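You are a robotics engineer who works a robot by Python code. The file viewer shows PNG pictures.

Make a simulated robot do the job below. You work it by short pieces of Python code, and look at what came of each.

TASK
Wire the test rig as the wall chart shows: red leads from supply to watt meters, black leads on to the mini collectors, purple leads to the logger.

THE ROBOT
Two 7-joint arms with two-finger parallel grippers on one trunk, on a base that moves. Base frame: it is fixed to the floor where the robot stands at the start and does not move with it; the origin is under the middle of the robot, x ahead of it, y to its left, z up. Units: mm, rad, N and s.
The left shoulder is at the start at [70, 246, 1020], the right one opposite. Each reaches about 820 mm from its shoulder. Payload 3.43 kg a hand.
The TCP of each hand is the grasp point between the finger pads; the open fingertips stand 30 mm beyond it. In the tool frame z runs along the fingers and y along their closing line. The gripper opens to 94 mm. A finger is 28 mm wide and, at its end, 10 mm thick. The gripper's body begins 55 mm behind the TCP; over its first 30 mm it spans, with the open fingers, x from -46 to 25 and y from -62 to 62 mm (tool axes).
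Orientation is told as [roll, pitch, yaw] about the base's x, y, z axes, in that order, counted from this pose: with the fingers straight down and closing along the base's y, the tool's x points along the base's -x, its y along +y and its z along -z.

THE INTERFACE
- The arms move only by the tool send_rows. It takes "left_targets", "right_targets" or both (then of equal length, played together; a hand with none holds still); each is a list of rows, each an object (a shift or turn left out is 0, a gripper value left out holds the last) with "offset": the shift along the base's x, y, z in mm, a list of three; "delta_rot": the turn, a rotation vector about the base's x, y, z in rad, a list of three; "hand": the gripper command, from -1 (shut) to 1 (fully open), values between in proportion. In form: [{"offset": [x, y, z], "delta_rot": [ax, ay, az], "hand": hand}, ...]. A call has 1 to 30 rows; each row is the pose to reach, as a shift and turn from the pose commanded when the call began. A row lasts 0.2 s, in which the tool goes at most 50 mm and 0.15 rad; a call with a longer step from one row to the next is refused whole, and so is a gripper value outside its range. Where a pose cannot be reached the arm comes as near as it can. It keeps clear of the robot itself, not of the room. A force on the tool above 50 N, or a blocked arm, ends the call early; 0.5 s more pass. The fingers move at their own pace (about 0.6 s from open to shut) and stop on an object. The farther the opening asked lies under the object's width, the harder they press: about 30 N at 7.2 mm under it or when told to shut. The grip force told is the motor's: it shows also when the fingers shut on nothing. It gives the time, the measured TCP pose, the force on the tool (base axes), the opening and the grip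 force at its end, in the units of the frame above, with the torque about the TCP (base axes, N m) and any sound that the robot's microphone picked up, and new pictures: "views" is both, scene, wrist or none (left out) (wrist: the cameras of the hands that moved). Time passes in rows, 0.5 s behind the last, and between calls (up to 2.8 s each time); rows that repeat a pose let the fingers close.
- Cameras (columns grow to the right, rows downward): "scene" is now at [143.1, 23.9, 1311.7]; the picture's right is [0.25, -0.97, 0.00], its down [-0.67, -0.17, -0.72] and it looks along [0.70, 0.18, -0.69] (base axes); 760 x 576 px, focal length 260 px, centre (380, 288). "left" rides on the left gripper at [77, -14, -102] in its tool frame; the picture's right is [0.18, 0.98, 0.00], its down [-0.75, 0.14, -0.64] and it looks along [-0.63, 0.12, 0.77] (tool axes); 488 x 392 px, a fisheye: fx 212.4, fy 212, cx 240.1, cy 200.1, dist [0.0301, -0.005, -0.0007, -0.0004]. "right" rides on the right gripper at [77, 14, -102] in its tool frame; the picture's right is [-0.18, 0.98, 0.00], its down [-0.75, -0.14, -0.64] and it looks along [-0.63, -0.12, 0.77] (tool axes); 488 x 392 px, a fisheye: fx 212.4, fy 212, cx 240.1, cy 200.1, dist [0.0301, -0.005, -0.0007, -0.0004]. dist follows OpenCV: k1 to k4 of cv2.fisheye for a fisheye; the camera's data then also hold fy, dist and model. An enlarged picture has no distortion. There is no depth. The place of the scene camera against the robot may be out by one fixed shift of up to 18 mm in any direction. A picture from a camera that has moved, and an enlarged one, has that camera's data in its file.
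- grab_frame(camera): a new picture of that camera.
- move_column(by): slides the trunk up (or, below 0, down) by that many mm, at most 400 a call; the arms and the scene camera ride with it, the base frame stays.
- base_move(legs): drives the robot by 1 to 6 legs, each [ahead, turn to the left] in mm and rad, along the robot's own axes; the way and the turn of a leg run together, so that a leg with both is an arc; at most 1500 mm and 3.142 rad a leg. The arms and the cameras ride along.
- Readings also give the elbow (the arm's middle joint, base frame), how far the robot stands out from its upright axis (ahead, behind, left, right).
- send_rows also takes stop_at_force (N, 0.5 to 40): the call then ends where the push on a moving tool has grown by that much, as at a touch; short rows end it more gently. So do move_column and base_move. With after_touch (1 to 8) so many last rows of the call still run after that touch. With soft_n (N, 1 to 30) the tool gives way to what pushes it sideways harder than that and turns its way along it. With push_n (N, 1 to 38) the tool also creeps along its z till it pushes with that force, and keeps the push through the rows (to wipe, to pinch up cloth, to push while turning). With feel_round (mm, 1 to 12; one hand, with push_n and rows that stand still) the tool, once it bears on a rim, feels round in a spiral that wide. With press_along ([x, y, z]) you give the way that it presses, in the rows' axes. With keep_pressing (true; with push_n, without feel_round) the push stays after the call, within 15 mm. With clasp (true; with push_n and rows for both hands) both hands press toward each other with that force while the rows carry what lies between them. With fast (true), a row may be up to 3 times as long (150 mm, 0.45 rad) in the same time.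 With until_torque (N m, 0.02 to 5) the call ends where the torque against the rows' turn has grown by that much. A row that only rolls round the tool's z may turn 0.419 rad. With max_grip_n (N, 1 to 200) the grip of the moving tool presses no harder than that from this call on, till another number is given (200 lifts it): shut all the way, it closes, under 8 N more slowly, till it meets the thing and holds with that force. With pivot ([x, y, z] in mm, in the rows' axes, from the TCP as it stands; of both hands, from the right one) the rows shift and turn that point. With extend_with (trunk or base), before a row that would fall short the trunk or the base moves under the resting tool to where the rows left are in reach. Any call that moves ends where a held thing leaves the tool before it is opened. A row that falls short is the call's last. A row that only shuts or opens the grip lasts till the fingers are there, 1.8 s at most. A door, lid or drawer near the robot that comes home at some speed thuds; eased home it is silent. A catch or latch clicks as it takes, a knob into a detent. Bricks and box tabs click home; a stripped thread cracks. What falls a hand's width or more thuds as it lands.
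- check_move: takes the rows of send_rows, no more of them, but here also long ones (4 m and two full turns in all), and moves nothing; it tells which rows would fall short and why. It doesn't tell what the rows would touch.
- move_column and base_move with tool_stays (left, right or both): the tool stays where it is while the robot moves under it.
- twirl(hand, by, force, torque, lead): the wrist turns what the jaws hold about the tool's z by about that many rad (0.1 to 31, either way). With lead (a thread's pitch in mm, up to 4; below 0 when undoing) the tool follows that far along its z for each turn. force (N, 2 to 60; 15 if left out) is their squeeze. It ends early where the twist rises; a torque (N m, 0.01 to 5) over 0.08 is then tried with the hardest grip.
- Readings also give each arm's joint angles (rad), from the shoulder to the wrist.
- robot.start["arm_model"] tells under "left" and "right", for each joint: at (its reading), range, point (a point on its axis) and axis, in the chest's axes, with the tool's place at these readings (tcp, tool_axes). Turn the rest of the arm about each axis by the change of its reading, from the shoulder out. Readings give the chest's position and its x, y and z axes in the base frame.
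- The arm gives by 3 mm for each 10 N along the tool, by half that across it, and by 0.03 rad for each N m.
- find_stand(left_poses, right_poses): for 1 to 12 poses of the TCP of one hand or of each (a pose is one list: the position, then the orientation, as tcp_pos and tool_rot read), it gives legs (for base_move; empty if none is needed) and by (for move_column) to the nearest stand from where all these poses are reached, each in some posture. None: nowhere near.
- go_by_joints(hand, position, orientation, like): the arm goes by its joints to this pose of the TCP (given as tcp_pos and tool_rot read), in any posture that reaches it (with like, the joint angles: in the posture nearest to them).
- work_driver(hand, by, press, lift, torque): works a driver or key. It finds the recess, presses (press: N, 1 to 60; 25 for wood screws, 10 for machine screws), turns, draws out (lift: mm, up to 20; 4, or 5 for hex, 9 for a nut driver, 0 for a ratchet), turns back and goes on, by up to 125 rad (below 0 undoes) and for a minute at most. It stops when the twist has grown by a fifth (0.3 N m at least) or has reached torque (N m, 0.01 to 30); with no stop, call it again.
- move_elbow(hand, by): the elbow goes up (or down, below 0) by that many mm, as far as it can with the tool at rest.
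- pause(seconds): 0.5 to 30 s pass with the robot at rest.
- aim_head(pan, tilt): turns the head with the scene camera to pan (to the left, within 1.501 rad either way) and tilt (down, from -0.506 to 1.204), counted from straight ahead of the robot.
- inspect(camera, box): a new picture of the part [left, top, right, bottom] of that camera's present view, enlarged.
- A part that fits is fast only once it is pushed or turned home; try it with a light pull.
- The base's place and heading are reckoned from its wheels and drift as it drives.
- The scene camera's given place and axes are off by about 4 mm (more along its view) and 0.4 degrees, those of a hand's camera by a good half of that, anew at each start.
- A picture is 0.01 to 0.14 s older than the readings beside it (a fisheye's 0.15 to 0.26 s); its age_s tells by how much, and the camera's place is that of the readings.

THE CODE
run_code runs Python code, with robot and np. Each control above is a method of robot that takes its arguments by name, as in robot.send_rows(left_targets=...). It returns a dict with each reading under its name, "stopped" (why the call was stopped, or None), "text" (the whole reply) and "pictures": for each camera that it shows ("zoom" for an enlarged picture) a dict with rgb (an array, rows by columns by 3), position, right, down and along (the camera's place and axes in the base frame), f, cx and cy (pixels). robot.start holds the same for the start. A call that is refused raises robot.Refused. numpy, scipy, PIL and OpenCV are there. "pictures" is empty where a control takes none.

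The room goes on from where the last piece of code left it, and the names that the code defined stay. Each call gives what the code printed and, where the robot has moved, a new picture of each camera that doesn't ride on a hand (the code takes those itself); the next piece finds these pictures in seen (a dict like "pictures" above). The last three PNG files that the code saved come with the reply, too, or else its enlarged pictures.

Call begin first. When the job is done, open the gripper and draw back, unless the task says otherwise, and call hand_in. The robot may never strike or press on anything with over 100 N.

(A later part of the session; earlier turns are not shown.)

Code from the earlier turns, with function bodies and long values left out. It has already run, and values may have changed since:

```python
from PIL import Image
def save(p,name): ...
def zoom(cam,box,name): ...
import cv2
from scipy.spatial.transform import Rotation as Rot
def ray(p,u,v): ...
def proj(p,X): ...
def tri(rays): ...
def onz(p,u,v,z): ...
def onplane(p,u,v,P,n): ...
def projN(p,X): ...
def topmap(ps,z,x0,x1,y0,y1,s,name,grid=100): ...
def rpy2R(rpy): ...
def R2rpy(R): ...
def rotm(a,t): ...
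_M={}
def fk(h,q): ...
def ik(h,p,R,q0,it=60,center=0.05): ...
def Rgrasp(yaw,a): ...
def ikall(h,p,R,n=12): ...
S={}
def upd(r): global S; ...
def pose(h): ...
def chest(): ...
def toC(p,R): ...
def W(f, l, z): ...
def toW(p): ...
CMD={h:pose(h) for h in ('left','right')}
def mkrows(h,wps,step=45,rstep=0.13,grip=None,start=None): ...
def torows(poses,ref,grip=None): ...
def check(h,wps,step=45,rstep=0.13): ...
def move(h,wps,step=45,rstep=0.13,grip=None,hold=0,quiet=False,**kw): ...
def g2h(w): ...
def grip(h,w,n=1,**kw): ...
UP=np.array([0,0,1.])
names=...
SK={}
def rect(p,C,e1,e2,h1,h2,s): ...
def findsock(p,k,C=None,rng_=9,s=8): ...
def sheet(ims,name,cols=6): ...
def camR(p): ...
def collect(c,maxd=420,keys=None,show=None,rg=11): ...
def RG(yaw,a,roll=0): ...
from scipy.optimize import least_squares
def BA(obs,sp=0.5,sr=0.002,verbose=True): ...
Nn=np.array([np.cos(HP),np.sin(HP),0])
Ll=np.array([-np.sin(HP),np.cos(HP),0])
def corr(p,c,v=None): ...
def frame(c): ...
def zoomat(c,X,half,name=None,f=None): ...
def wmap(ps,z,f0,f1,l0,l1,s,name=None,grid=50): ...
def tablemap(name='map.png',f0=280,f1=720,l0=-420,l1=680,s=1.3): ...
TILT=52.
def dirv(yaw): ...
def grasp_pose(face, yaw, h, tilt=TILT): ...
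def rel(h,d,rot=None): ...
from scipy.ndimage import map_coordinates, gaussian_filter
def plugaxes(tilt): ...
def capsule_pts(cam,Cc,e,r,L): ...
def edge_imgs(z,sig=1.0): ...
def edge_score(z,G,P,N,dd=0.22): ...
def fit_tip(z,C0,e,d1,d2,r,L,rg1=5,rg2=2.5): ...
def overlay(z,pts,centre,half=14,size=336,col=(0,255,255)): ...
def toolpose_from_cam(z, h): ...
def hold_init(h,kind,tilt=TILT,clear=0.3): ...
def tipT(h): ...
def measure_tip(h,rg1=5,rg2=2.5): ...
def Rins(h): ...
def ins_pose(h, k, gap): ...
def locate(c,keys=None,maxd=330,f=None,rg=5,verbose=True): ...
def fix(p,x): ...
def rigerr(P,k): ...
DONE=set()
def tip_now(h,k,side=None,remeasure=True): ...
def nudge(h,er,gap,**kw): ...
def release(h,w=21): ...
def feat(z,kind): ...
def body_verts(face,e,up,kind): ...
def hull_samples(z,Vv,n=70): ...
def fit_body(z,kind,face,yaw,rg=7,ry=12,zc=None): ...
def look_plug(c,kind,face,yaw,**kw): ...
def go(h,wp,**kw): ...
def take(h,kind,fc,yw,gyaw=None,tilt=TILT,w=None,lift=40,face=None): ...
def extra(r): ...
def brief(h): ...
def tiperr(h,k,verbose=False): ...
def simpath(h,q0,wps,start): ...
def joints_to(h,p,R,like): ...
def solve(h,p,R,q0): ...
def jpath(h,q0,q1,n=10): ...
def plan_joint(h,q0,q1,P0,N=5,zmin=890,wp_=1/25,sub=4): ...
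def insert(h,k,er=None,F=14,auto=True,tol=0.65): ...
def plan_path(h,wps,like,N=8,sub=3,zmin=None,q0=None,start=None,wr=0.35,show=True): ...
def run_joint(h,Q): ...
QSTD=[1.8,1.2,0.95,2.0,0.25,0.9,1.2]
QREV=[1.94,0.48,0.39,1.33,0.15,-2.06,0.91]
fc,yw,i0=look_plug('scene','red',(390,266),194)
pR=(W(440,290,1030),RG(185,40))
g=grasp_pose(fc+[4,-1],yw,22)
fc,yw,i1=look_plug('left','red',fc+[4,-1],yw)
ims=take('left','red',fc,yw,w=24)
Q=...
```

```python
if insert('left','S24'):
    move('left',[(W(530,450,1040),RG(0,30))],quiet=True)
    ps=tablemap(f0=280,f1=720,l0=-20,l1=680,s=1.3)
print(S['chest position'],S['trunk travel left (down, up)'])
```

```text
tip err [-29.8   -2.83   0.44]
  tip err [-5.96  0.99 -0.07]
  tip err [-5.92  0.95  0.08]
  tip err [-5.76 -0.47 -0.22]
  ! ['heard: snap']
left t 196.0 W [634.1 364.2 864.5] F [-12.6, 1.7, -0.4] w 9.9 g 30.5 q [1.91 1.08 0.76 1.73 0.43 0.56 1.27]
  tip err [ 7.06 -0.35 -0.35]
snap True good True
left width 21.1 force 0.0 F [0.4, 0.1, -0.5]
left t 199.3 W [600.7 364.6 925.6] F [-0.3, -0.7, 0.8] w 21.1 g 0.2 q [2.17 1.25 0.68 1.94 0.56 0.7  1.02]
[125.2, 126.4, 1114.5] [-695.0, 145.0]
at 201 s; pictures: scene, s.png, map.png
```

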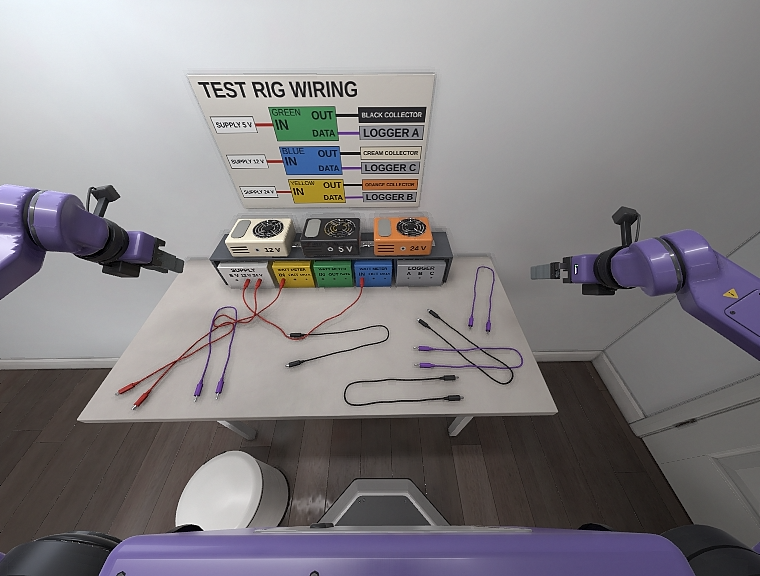

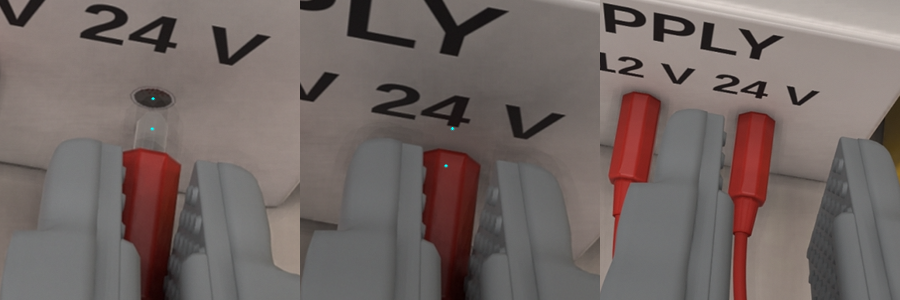

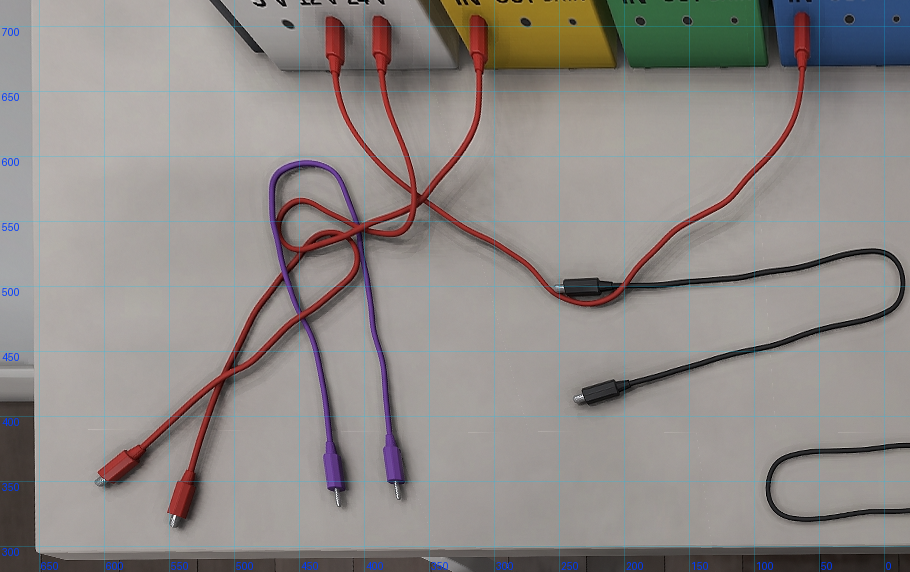

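```python
fc,yw,i0=look_plug('scene','red',(354,598),128)
g=grasp_pose(fc,yw,22)
def branches(h,g,n=24):
    o=ikall(h,*toC(*g),n);sq=[]
    for a,q,P in o:
        if any(np.abs(q-s).max()<0.7 for s in sq) or a<0.1: continue
        sq.append(q);print(h,round(a,2),q,'elbow',P[3].round(0))
    return sq
sq=branches('left',g)
go('left',[(W(500,440,930),RG(0,45))],hold=2,grip=g2h(60))
f=frame('left');save(f,'left.png')
z=zoomat('left',W(545,420,805),70,'z.png',f)
```

```text
plug face [352.68 597.81] yaw 128.9 score 0.67
left 0.77 [ 2.19  0.38 -0.29  1.63 -0.68 -1.27 -0.23] elbow [302. 362. 132.]
left 0.76 [ 2.21  0.43 -0.26  1.63  1.69  1.31  2.22] elbow [297. 373. 132.]
left 0.57 [1.98 1.23 0.64 1.63 0.39 2.29 1.8 ] elbow [183. 513.  24.]
left 0.28 [ 1.91 -0.12 -0.74  1.63  0.09 -0.92 -0.86] elbow [350. 231.  76.]
left t 202.0 W [500.7 440.7 931.7] F [0.6, -0.9, -0.4] w 59.9 g 0.1 q [2.55 1.95 0.59 2.13 0.7  1.13 0.09]
at 202 s; pictures: scene, left.png, z.png
```

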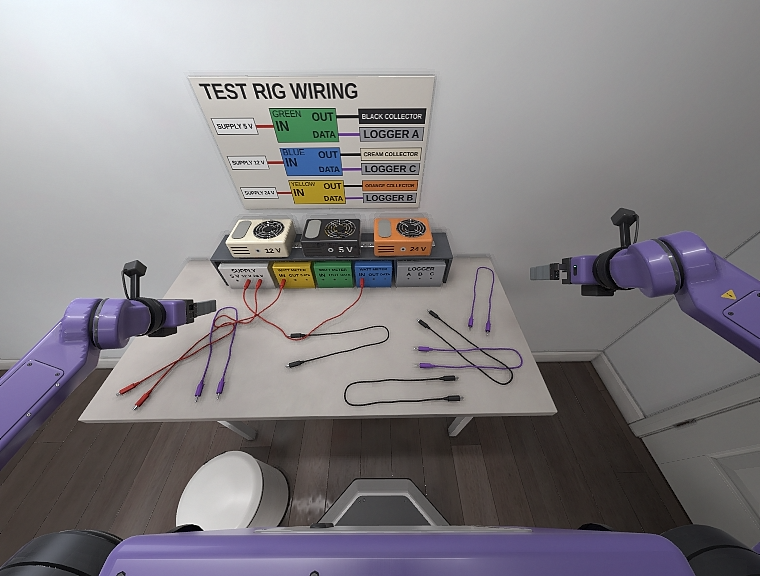

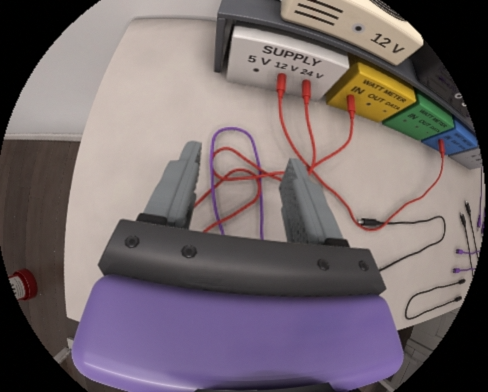

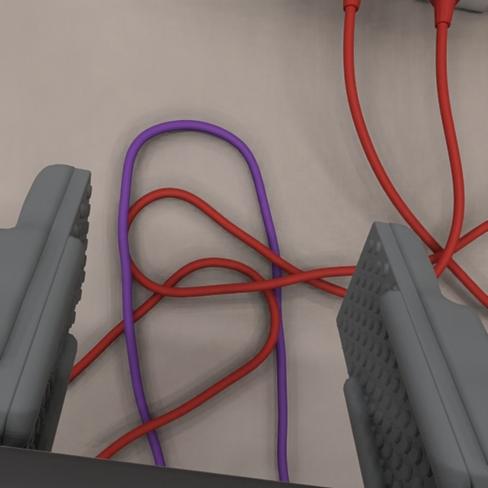

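```python
Q,ok=plan_path('left',[(W(450,520,950),RG(60,48)),(g[0]+[0,0,70],g[1])],[2.1,0.9,0.3,1.63,0.9,1.8,2.0],N=5)
if ok and run_joint('left',Q):
    go('left',[g],grip=g2h(28),hold=2,step=30)
    fc,yw,i1=look_plug('left','red',fc,yw,rg=9)
    sheet([i0,i1],'s.png',2)
```

```text
plan: end err 0.0 margin 0.46, max dev 8 mm 8 deg, lowest 922, max step 0.48
[[ 2.55  1.95  0.59  2.13  0.7   1.13  0.09]
 [ 2.59  1.91  0.58  2.2   0.3   1.53  0.48]
 [ 2.68  1.65  0.4   2.12  0.09  1.93  0.87]
 [ 2.71  1.33  0.2   2.03  0.23  2.06  1.31]
 [ 2.63  1.02  0.07  1.9   0.64  1.97  1.73]
 [ 2.5   0.78 -0.07  1.72  1.11  1.83  2.03]]
left t 208.3 W [372.8 568.8 924.9] F [1.0, -0.7, 0.3] w 59.9 g 0.0 q [ 2.5   0.8  -0.06  1.72  1.09  1.86  2.02]
left t 209.5 W [374.5 567.8 850.5] F [0.5, 0.6, -0.1] w 28.0 g 0.1 q [2.23 0.85 0.08 1.63 1.07 1.77 2.15]
plug face [356.45 594.66] yaw 129.1 score 0.82
at 209 s; pictures: scene, s.png
```

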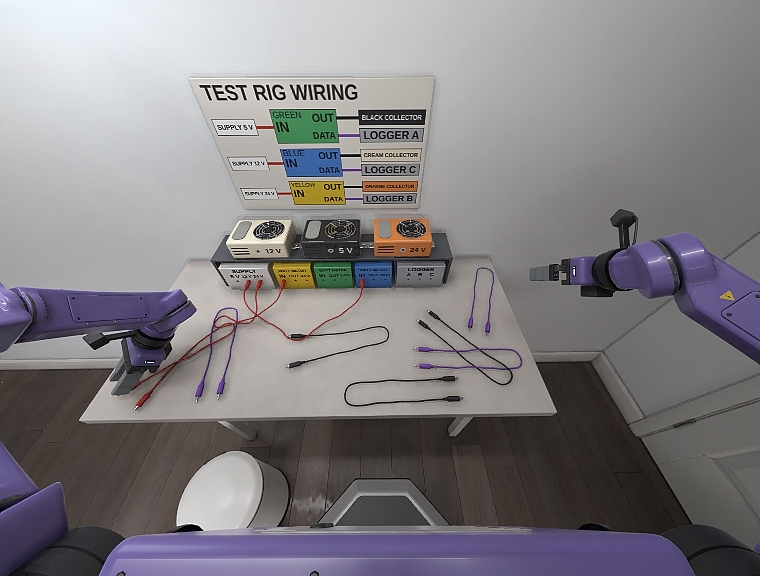

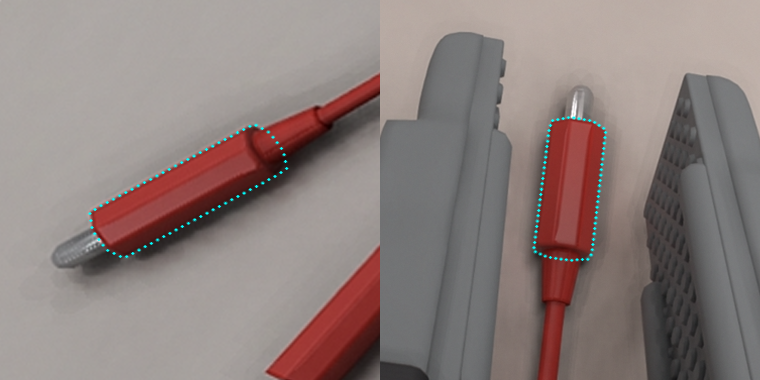

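```python
ims=take('left','red',fc,yw)
if ims:
    sheet(ims,'s.png',2)
    move('left',[rel('left',UP*45)],step=15,quiet=True)
    wp=[(W(420,470,935),RG(70,48)),(W(500,330,935),RG(0,48)),(W(520,200,930),RG(-20,TILT))]
    Q,ok=plan_path('left',wp,QSTD,show=False)
    if ok: run_joint('left',Q)
```

```text
! ['stopped in row 7 (left hand): force stop']
touch at z 829.9 (expected 829.8) F [1.3, 0.0, 0.5]
left width 9.7 force 29.7 F [-0.2, 0.1, 0.0]
tip s 42.05 y -0.35 hg -24.30 (moved -0.90 0.65) score 5.22
left t 215.8 W [379.  570.3 868.5] F [1.3, -0.3, -0.6] w 9.7 g 30.0 q [2.29 0.84 0.06 1.63 1.07 1.8  2.11]
tip s 42.10 y -0.27 hg -24.30 (moved 0.05 0.08) score 9.30
plan: end err 0.0 margin 0.23, max dev 6 mm 12 deg, lowest 917, max step 0.30
left t 226.6 W [519.8 201.7 924.2] F [-0.4, 0.5, 0.0] w 9.7 g 30.1 q [1.87 1.25 1.   2.28 0.39 0.83 0.96]
at 227 s; pictures: scene, s.png
```

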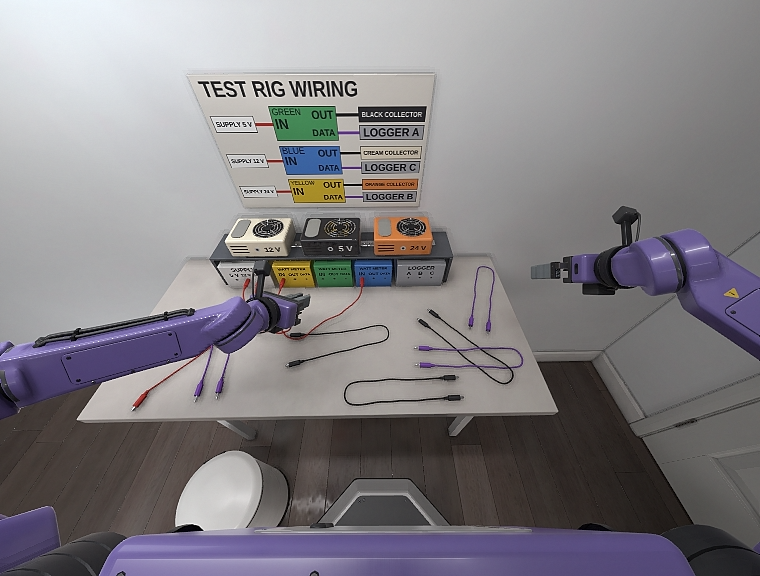

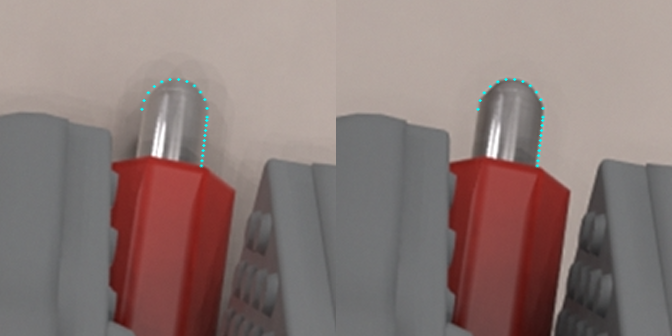

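```python
go('left',[(W(540,80,950),RG(-55,TILT))],step=15,rstep=0.08,stop_at_force=4)
ps=tablemap(f0=280,f1=620,l0=150,l1=680,s=1.5)
```

```text
left t 232.5 W [541.4  80.1 951.2] F [-0.2, -0.3, -0.2] w 9.7 g 30.1 q [2.02 0.87 0.93 2.   1.48 0.34 0.09]
at 232 s; pictures: scene, map.png
```

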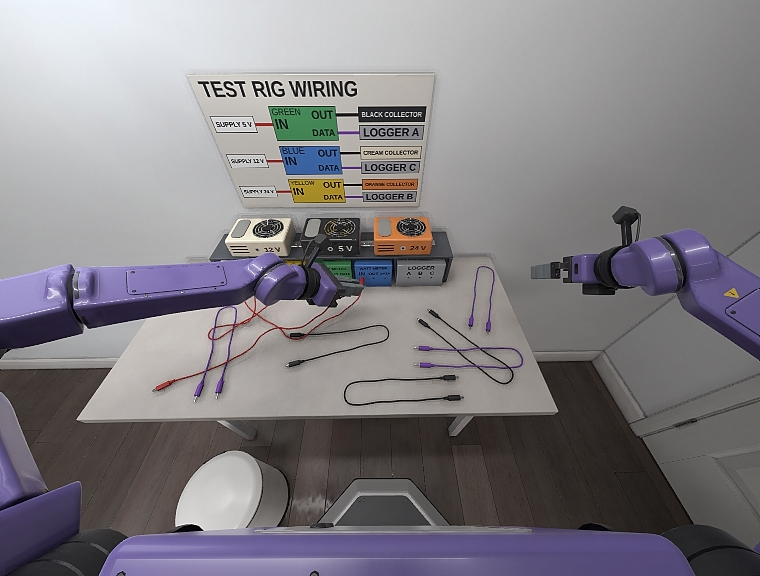

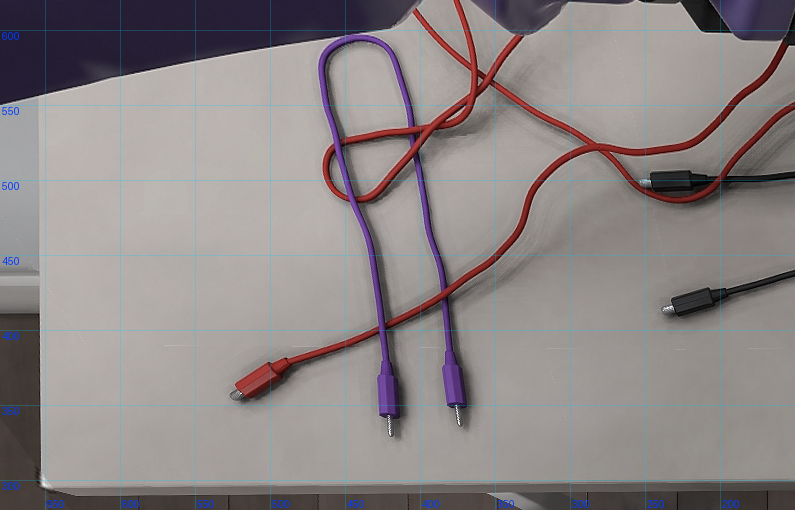

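```python
go('left',[(W(545,-30,975),RG(-60,TILT))],step=10,rstep=0.08,stop_at_force=4)
ps=tablemap(f0=280,f1=620,l0=150,l1=680,s=1.5)
```

```text
left t 237.5 W [545.3 -30.5 974.2] F [-0.6, -0.3, 0.3] w 9.7 g 29.8 q [1.98 0.55 1.04 1.85 1.47 0.36 0.25]
at 238 s; pictures: scene, map.png
```

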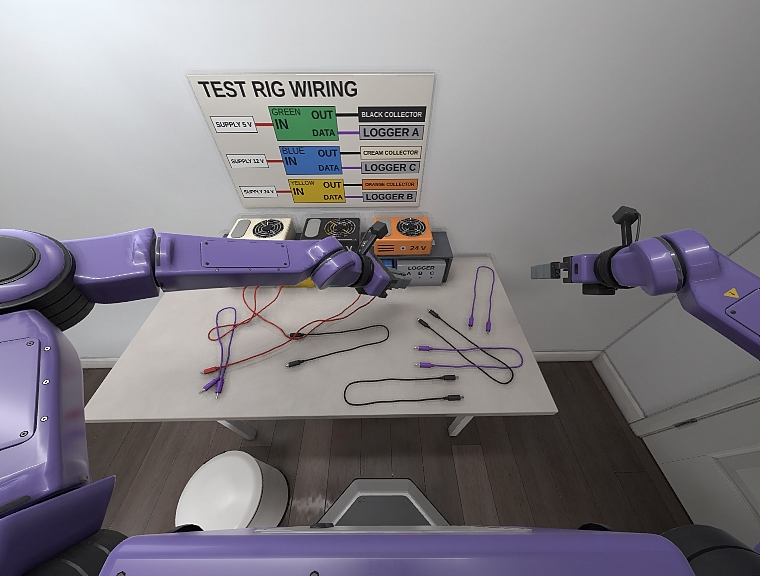

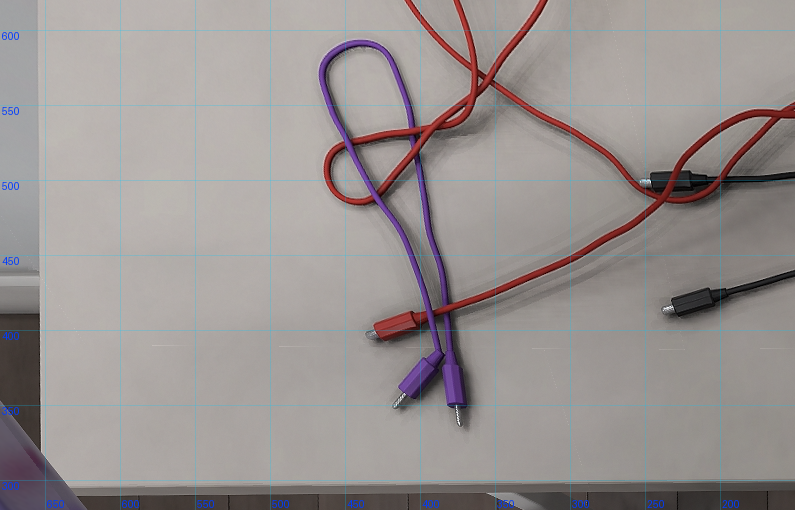

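```python
go('left',[(W(530,-40,1080),RG(-60,TILT))],step=12,rstep=0.08,stop_at_force=4)
ps=tablemap(f0=280,f1=620,l0=150,l1=680,s=1.5)
```

```text
left t 242.2 W [ 531.   -40.7 1080.1] F [0.7, 0.7, -0.5] w 9.7 g 30.2 q [2.12 0.58 1.2  1.86 1.67 0.59 0.07]
at 242 s; pictures: scene, map.png
```

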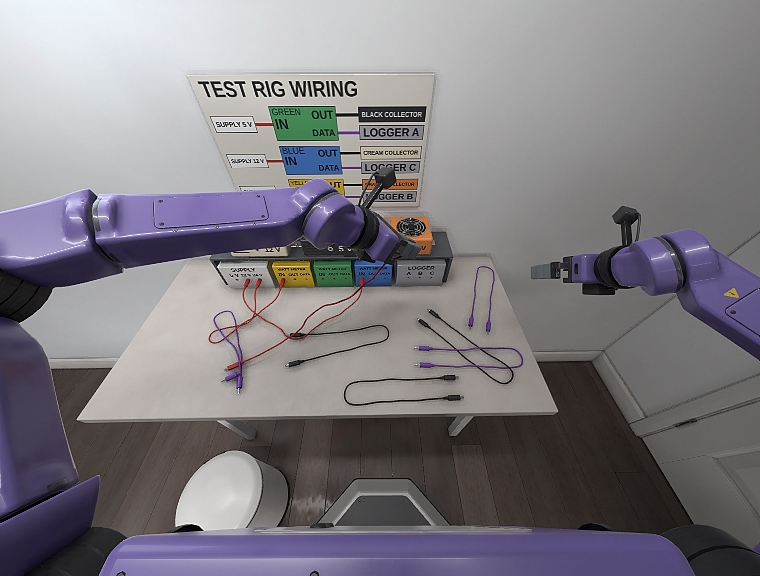

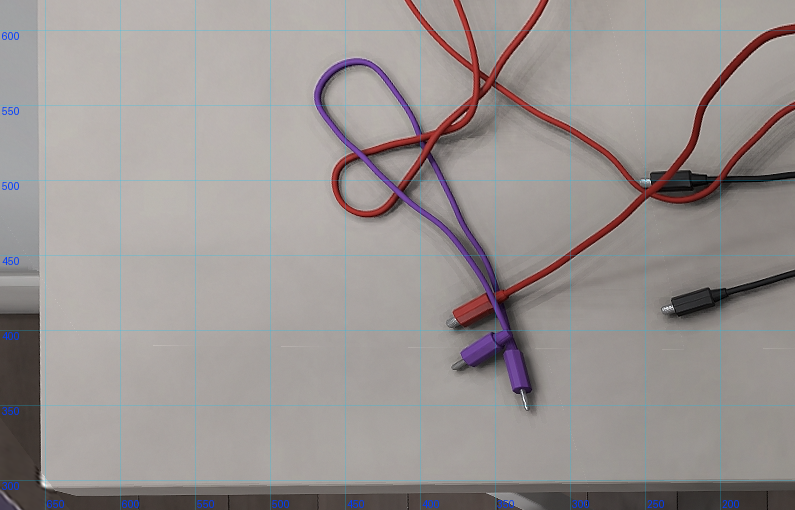

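```python
go('left',[(W(520,90,1170),RG(-60,TILT)),(W(500,140,1250),RG(-60,TILT))],step=15,rstep=0.08,stop_at_force=4)
fs=frame('scene');zoomat('scene',W(430,330,830),60,'z.png',fs);
```

```text
left t 253.2 W [ 499.3  140.1 1250.6] F [0.0, -0.4, -0.7] w 9.7 g 30.3 q [ 2.35  1.03  1.38  1.8   1.93  1.24 -0.57]
at 254 s; pictures: scene, z.png
```

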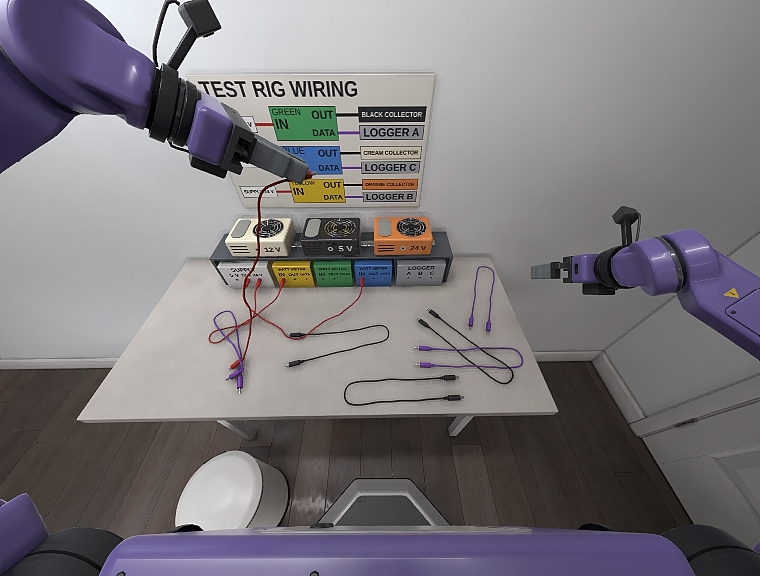

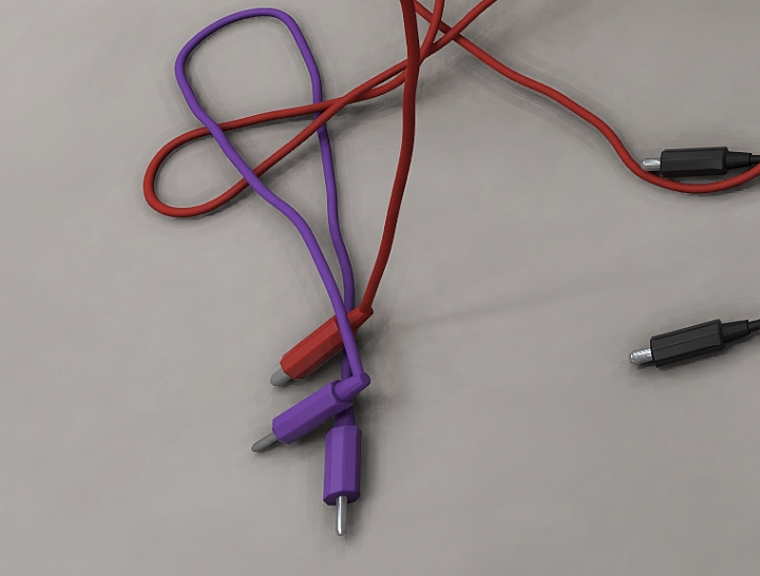

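```python
go('left',[(W(495,170,1310),RG(-60,TILT))],step=8,rstep=0.08,stop_at_force=4)
upd(robot.pause(seconds=1))
fs=frame('scene');zoomat('scene',W(430,330,830),60,'z.png',fs);
```

```text
left t 257.0 W [ 494.3  170.1 1311.3] F [0.2, 0.2, 0.0] w 9.7 g 29.7 q [ 2.44  1.    1.4   1.64  1.95  1.44 -0.69]
at 259 s; pictures: scene, z.png
```

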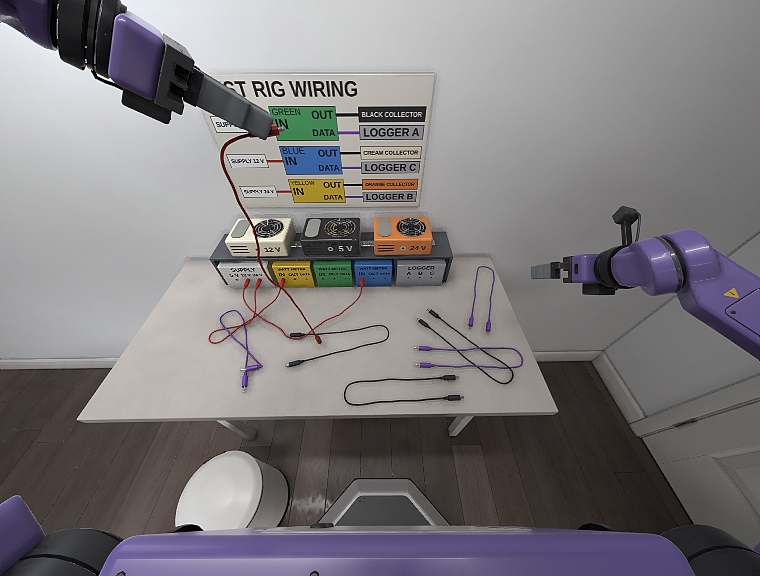

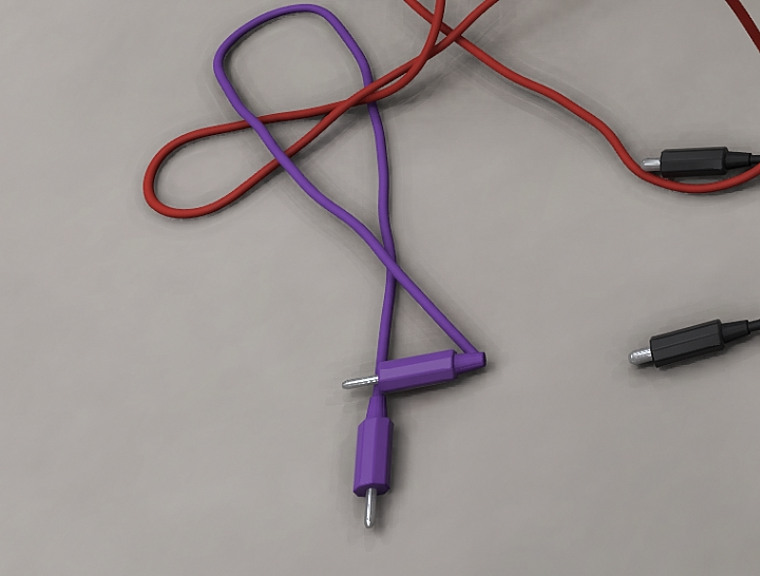

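```python
go('left',[(W(495,190,1350),RG(-60,TILT))],step=8,quiet=True)
go('left',[(W(500,480,1345),RG(-60,TILT))],step=12)
upd(robot.pause(seconds=8))
r=upd(robot.aim_head(pan=0,tilt=0.85))
fs=frame('scene');zoomat('scene',W(480,520,850),70,'z.png',fs);save(frame('right'),'right.png')
```

```text
left t 269.4 W [ 500.8  480.  1344.8] F [-0.2, -0.5, 0.0] w 9.7 g 29.9 q [ 2.52  0.92  1.1   0.58  1.61  2.45 -1.97]
at 279 s; pictures: scene, z.png, right.png
```

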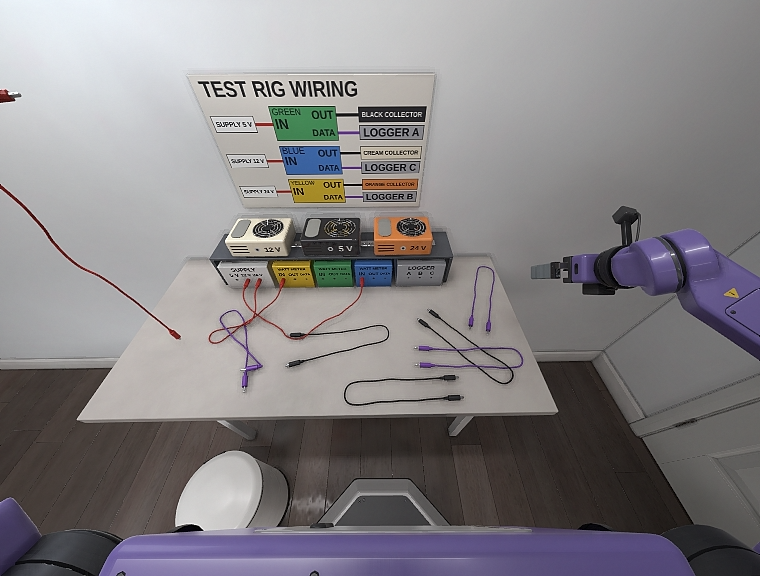

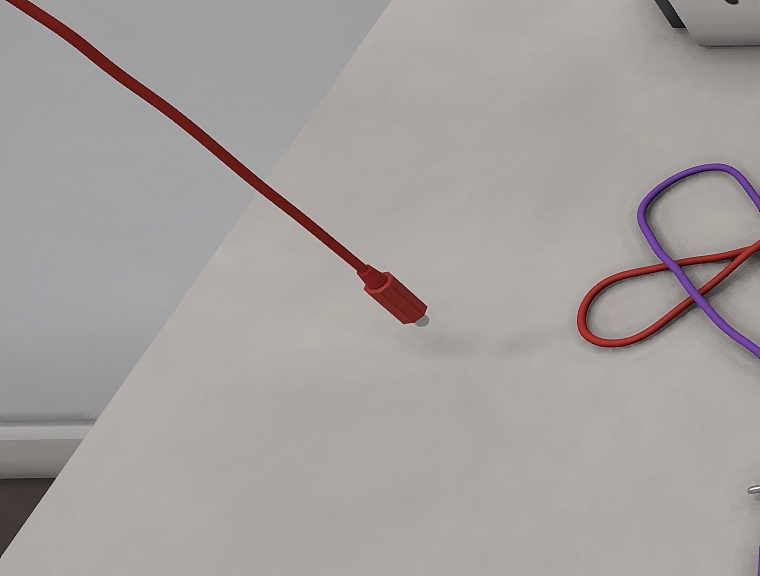

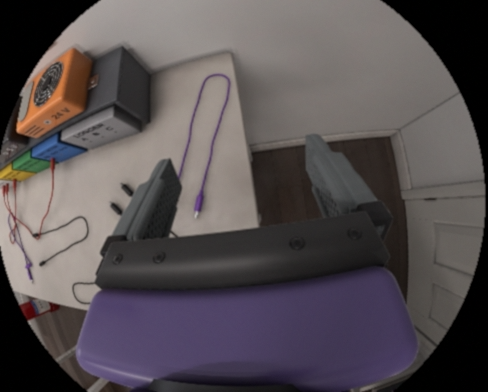

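```python
go('left',[(W(495,470,1322),RG(-60,TILT)),(W(465,400,1295),RG(-60,TILT)),(W(460,330,1240),RG(-60,TILT))],step=12)
go('left',[(W(490,270,1130),RG(-55,TILT)),(W(530,210,1000),RG(-40,TILT)),(W(560,176,900),RG(-10,TILT))],step=18,rstep=0.08)
```

```text
left t 282.7 W [ 461.6  330.4 1241.2] F [-0.3, 0.8, 0.0] w 9.7 g 29.8 q [ 2.52  1.43  1.25  1.74  1.84  1.69 -1.07]
left t 288.5 W [559.5 175.2 900.7] F [0.5, 0.8, -1.1] w 9.7 g 30.0 q [1.82 0.97 1.   2.13 0.21 1.   1.27]
at 289 s; pictures: scene
```

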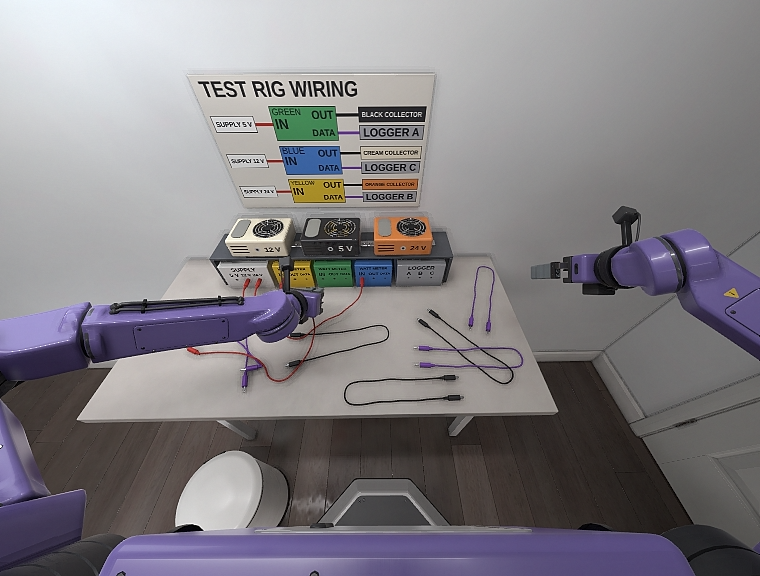

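```python
go('left',[ins_pose('left','Gin',25)],step=20,hold=2)
er=tip_now('left','Gin')
```

```text
left t 290.0 W [599.4 174.8 865.4] F [0.1, 0.3, 0.4] w 9.7 g 29.9 q [1.71 0.78 1.02 1.92 0.15 1.13 1.4 ]
tip s 41.60 y -0.32 hg -24.30 (moved -0.50 -0.06) score 7.89
left fix [-0.62  0.48  0.17 -2.49  1.86  4.15] inliers ['Yout', 'Ydata', 'Gin', 'Gout', 'Gdata', 'Bout', 'Bdata', 'black'] out []
own cam: tip centre err (n,l,z) [-31.75  -1.92   0.55]
at 290 s; pictures: scene, s.png
```

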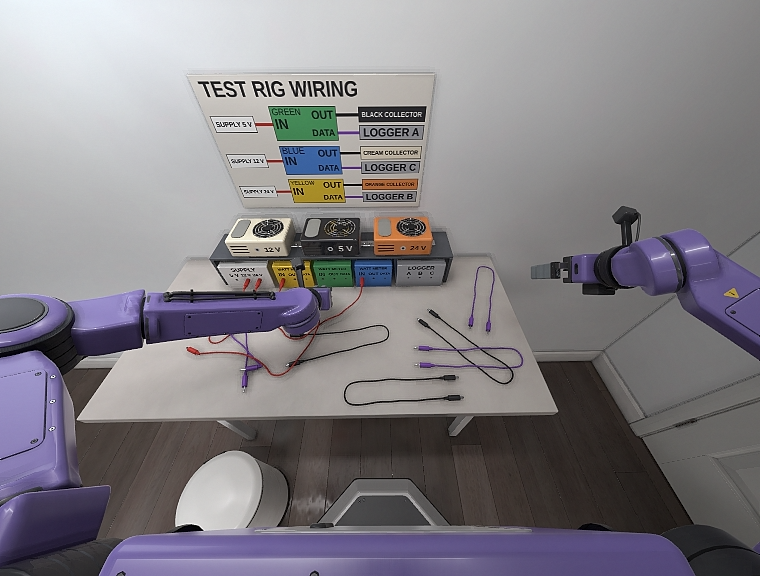

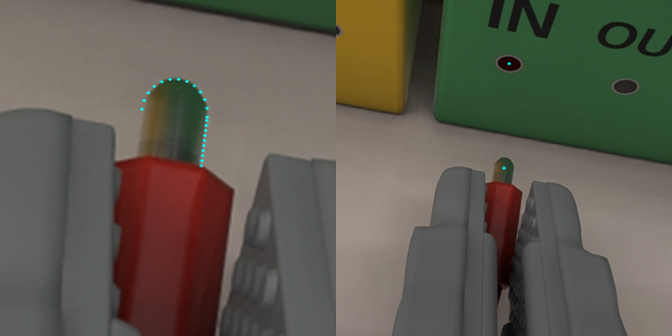

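```python
if insert('left','Gin'):
    move('left',[(W(540,300,1000),RG(0,40)),(W(530,520,1060),RG(0,30))],quiet=True)
    ps=tablemap(f0=280,f1=720,l0=-20,l1=680,s=1.3)
```

```text
tip err [-31.75  -1.93   0.26]
  tip err [-5.65  1.36 -0.15]
  tip err [-5.01  0.81  0.02]
  tip err [-4.98  0.27 -0.14]
  ! ['heard: snap', 'stopped in row 19 (left hand): force stop']
left t 296.9 W [638.8 176.9 864.1] F [-4.9, 1.9, -1.0] w 9.7 g 30.0 q [1.69 0.72 1.05 1.76 0.26 1.03 1.36]
  tip err [ 7.07 -0.33  0.16]
snap True good True
left width 20.8 force 0.0 F [-0.9, -0.4, -0.1]
left t 300.2 W [599.7 175.9 925.5] F [0.1, -0.3, 0.2] w 20.8 g 0.0 q [1.85 0.82 1.04 1.99 0.3  1.17 1.28]
at 303 s; pictures: scene, s.png, map.png
```

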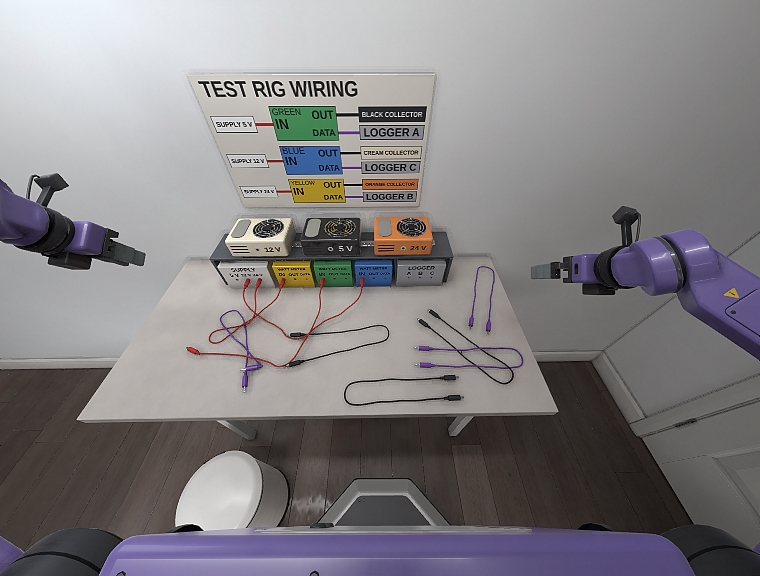

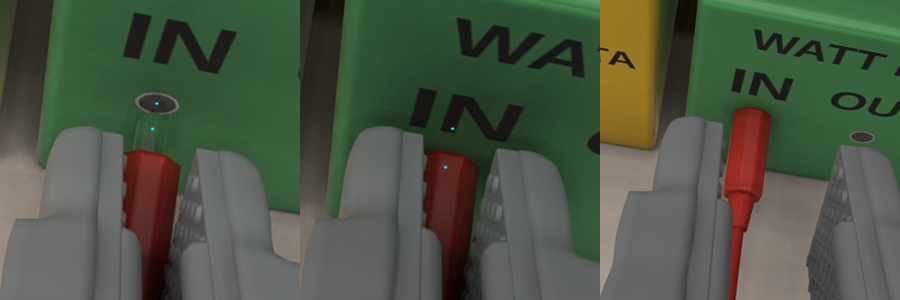

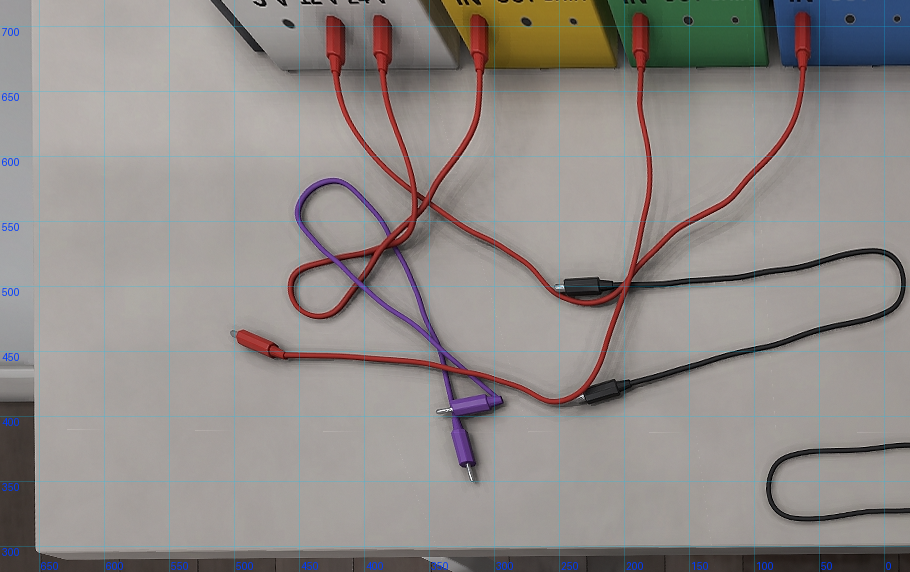

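```python
fc,yw,i0=look_plug('scene','red',(461,495),65)
g=grasp_pose(fc,yw,22)
Q,ok=plan_path('left',[(g[0]+[0,0,90],g[1])],[2.1,1.0,0.5,1.9,0.3,1.6,1.5],N=4)
if ok and run_joint('left',Q):
    go('left',[g],grip=g2h(28),hold=2,step=30)
    fc,yw,i1=look_plug('left','red',fc,yw,rg=9)
    sheet([i0,i1],'s.png',2)
```

```text
plug face [460.13 492.77] yaw 66.6 score 0.58
plan: end err 0.0 margin 0.28, max dev 2 mm 3 deg, lowest 942, max step 0.43
[[ 2.39  1.53  1.03  1.66  1.1   1.57 -0.33]
 [ 2.38  1.62  1.    1.9   0.78  1.59  0.1 ]
 [ 2.33  1.65  0.94  2.1   0.45  1.7   0.51]
 [ 2.26  1.58  0.85  2.2   0.15  1.9   0.89]
 [ 2.18  1.44  0.76  2.24 -0.07  2.14  1.23]]
left t 307.3 W [445.4 460.2 941.7] F [-0.3, 0.4, -0.7] w 20.8 g 0.1 q [ 2.15  1.44  0.78  2.24 -0.09  2.14  1.23]
left t 308.6 W [445.6 460.3 851.6] F [-0.3, 0.1, 0.6] w 28.0 g 0.0 q [ 1.92  1.31  0.72  2.13 -0.06  1.93  1.57]
plug face [460.47 489.62] yaw 66.8 score 0.83
at 309 s; pictures: scene, s.png
```

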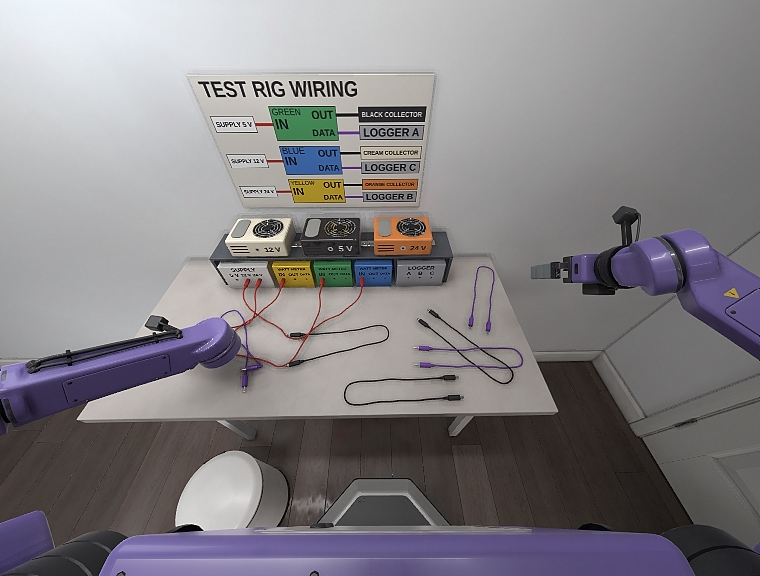

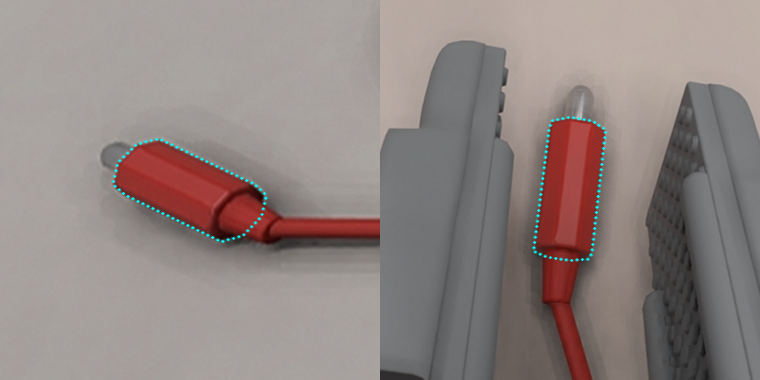

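```python
ims=take('left','red',fc,yw)
if ims:
    go('left',[(W(470,460,900),RG(55,TILT)),(W(560,435,885),RG(0,TILT)),ins_pose('left','S5',25)],step=20,rstep=0.1,hold=2)
    er=tip_now('left','S5')
```

```text
! ['stopped in row 6 (left hand): force stop']
touch at z 829.0 (expected 829.8) F [1.1, -0.2, 1.1]
left width 9.8 force 30.0 F [0.6, -0.6, 0.4]
tip s 42.23 y -0.60 hg -24.30 (moved -0.72 0.40) score 4.82
left t 315.2 W [448.8 458.8 870. ] F [0.0, -0.6, 0.0] w 9.8 g 30.4 q [ 1.98  1.33  0.72  2.15 -0.05  1.97  1.51]
tip s 42.20 y -0.54 hg -24.30 (moved -0.03 0.06) score 8.24
left t 319.0 W [598.4 429.6 864.9] F [-0.3, 0.3, 0.2] w 9.8 g 29.5 q [1.97 1.34 0.74 1.78 0.52 0.48 1.03]
tip s 42.00 y -0.60 hg -24.30 (moved -0.20 -0.07) score 4.72
left fix [-0.54 -0.72  0.49  1.44 -3.13  0.14] inliers ['S5', 'Yout', 'Ydata'] out []
own cam: tip centre err (n,l,z) [-29.39  -1.37   2.17]
at 319 s; pictures: scene, s.png
```

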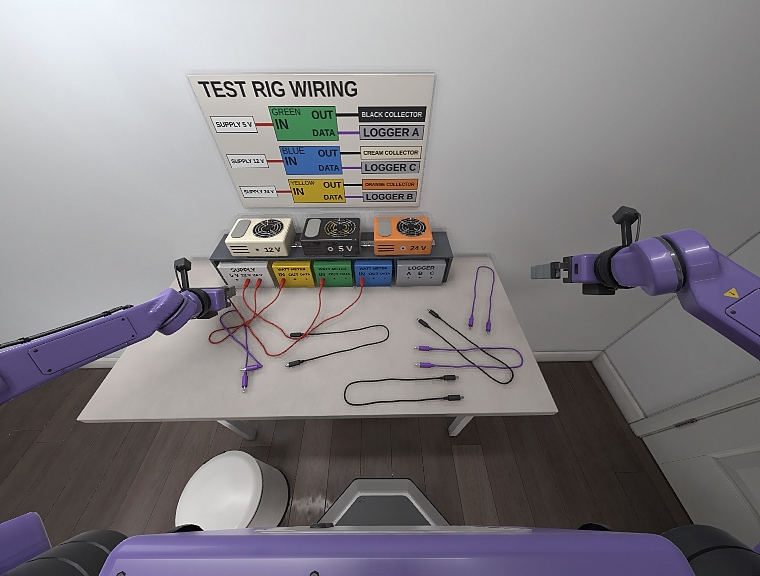

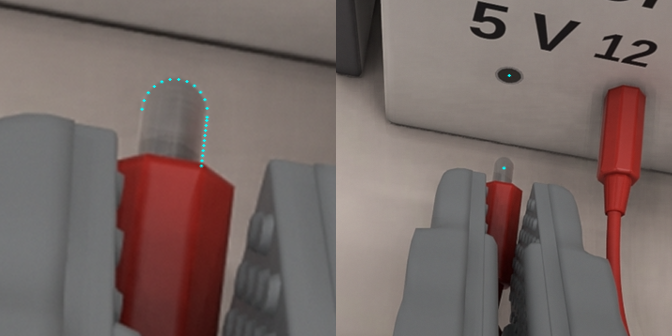

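```python
fs=frame('scene');xs,_=locate('scene',f=fs)
PAN=[fix(zoomat('scene',(SK[a]+SK[b])/2+15*UP,63,None,fs),xs) for a,b in (('S5','Yout'),('Ydata','Bin'),('Bout','LC'))]
Cc=(SK['S5']+SK['LC'])/2+20*UP
out=None
for p in PAN:
    im,Xg,_=rect(p,Cc,-Ll,-UP,340,45,2)
    u,v=projN(p,Xg);m=(u>2)&(u<758)&(v>2)&(v<574)
    out=im if out is None else np.where(m[...,None],im,out)
Image.fromarray(out).save('pan.png');print(rigerr(Cc,'S5'))
```

```text
scene fix [ 0.16  0.09 -0.09  0.31  0.28  0.38] inliers ['S5', 'Yout', 'Ydata', 'Gout', 'Gdata', 'Bout', 'Bdata', 'LA', 'LB', 'LC', 'cream', 'black', 'orange'] out []
[   0.16 -289.19   20.33]
at 319 s; pictures: pan.png
```

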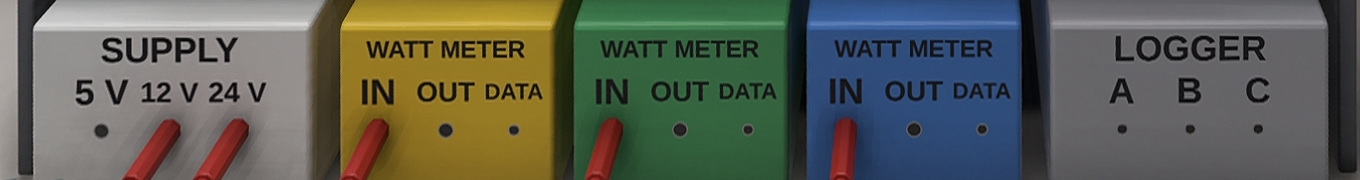

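```python
LM={}
def gray(im): return im.astype(np.float32).max(2)
def add_lm(name,Cc,h1,h2,srcs):
    best=None
    for p in srcs:
        u,v=proj(p,Cc);d=min(u,p['rgb'].shape[1]-u)
        if best is None or d>best[0]: best=(d,p)
    im,_,ok=rect(best[1],Cc,-Ll,-UP,h1,h2,5)
    LM[name]=dict(X=Cc.copy(),C=Cc.copy(),h1=h1,h2=h2,T=gaussian_filter(gray(im),1.0))
for k in names[:15]: add_lm('l'+k,SK[k]+19*UP,14,9,PAN)
for k in ('S12','Yout','Gout','Bout','LB'):
    for sg,nm in((1,'a'),(-1,'b')): add_lm('t'+k+nm,SK[k]+40*UP+sg*19*Ll,17,8,PAN)
def findlm(p,k,rg=6):
    L=LM[k];im,Xg,ok=rect(p,L['C'],-Ll,-UP,L['h1']+rg,L['h2']+rg,5)
    if not ok: return None,0
    res=cv2.matchTemplate(gaussian_filter(gray(im),1.5),L['T'],cv2.TM_CCOEFF_NORMED)
    j,i=np.unravel_index(res.argmax(),res.shape)
    if not(0<j<res.shape[0]-1 and 0<i<res.shape[1]-1): return None,0
    sub=lambda a,b,c:0.5*(a-c)/(a-2*b+c)
    di=i+sub(*res[j,i-1:i+2])-rg*5;dj=j+sub(*res[j-1:j+2,i])-rg*5
    return L['C']-Ll*di/5-UP*dj/5,float(res.max())
LOBS=[]
def locate(c,keys=None,maxd=300,f=None,rg=5,verbose=True):
    f=f or frame(c);obs=[];cache=[]
    def getz(Xp):
        for z in cache:
            u,v=proj(z,Xp);m=0.2*z['rgb'].shape[1]
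            if m<u<z['rgb'].shape[1]-m and m<v<z['rgb'].shape[0]-m: return z
        z=zoomat(c,Xp,50 if c!='scene' else 63,None,f);cache.append(z);return z
    def vis(Xp):
        u,v=proj(f,Xp);d=Xp-f['position'];D=np.linalg.norm(d)
        return c=='scene' or not(D>maxd or d@Nn/D<0.22 or np.hypot(u-240,v-200)>215 or v<14 or v>215)
    def add(k,Xp,P,z):
        dc=camR(z).T@(P-z['position']);obs.append((k,Xp,dc/np.linalg.norm(dc)))
    for k in names:
        if k in DONE or not vis(SK[k]): continue
        z=getz(SK[k]);P,im,sc=findsock(z,k,rng_=rg+(0 if c=='scene' else 2))
        if P is not None and sc>=22: add(k,SK[k],P,z)
    for k,L in LM.items():
        if not vis(L['X']): continue
        z=getz(L['X']);P,sc=findlm(z,k,7)
        if P is None and sc==0:
            z=zoomat(c,L['X'],60,None,f);P,sc=findlm(z,k,7)
        if P is not None and sc>0.75: add(k,L['X'],P,z)
    if len(obs)<3: print('too few marks',[o[0] for o in obs]);return None,None
    Xs=np.array([o[1] for o in obs]);dc=np.array([o[2] for o in obs]);R=camR(f)
    def raw(x):
        d=(Xs-f['position'])@R-x[:3];d=Rot.from_rotvec(-x[3:]/1000).apply(d)
        return np.cross(d/np.linalg.norm(d,axis=1)[:,None],dc)
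    wt=np.array([1 if o[0] in SK else 0.6 for o in obs])[:,None]
    def res(x,s):
        e=raw(x)*wt/s;n=np.linalg.norm(e,axis=1,keepdims=True)+1e-9
        return np.r_[(e/n*np.sqrt(4*np.log1p(n**2/4))).ravel(),x/np.array([1.3]*3+[5]*3)]
    x=np.zeros(6)
    for s in(0.005,0.0015,0.0006): x=least_squares(res,x,args=(s,)).x
    en=np.linalg.norm(raw(x),axis=1)*1000
    if verbose: print(c,'fix',x,'n',len(obs),'median mrad %.2f'%np.median(en),'out',[(o[0],round(float(e),1)) for o,e in zip(obs,en) if e>=2])
    elif (en<2).sum()<5: print('  weak fix',(en<2).sum())
    return x,dict(zip([o[0] for o in obs],en.round(2)))
x,e=locate('left');print(e)
er,_=tiperr('left','S5')
```

```text
left fix [-0.79 -0.56  0.54  2.4  -1.96  0.83] n 12 median mrad 0.68 out []
{'S5': np.float64(0.12), 'Yout': np.float64(0.75), 'Ydata': np.float64(0.44), 'lS5': np.float64(1.82), 'lS12': np.float64(0.29), 'lS24': np.float64(0.58), 'lYin': np.float64(0.73), 'lYout': np.float64(0.85), 'lYdata': np.float64(1.07), 'tS12a': np.float64(0.63), 'tS12b': np.float64(0.95), 'tYouta': np.float64(0.52)}
  tip err [-29.39  -1.33   1.86]
at 319 s; pictures: 1081_zoom.png, 1082_zoom.png, 1083_zoom.png
```

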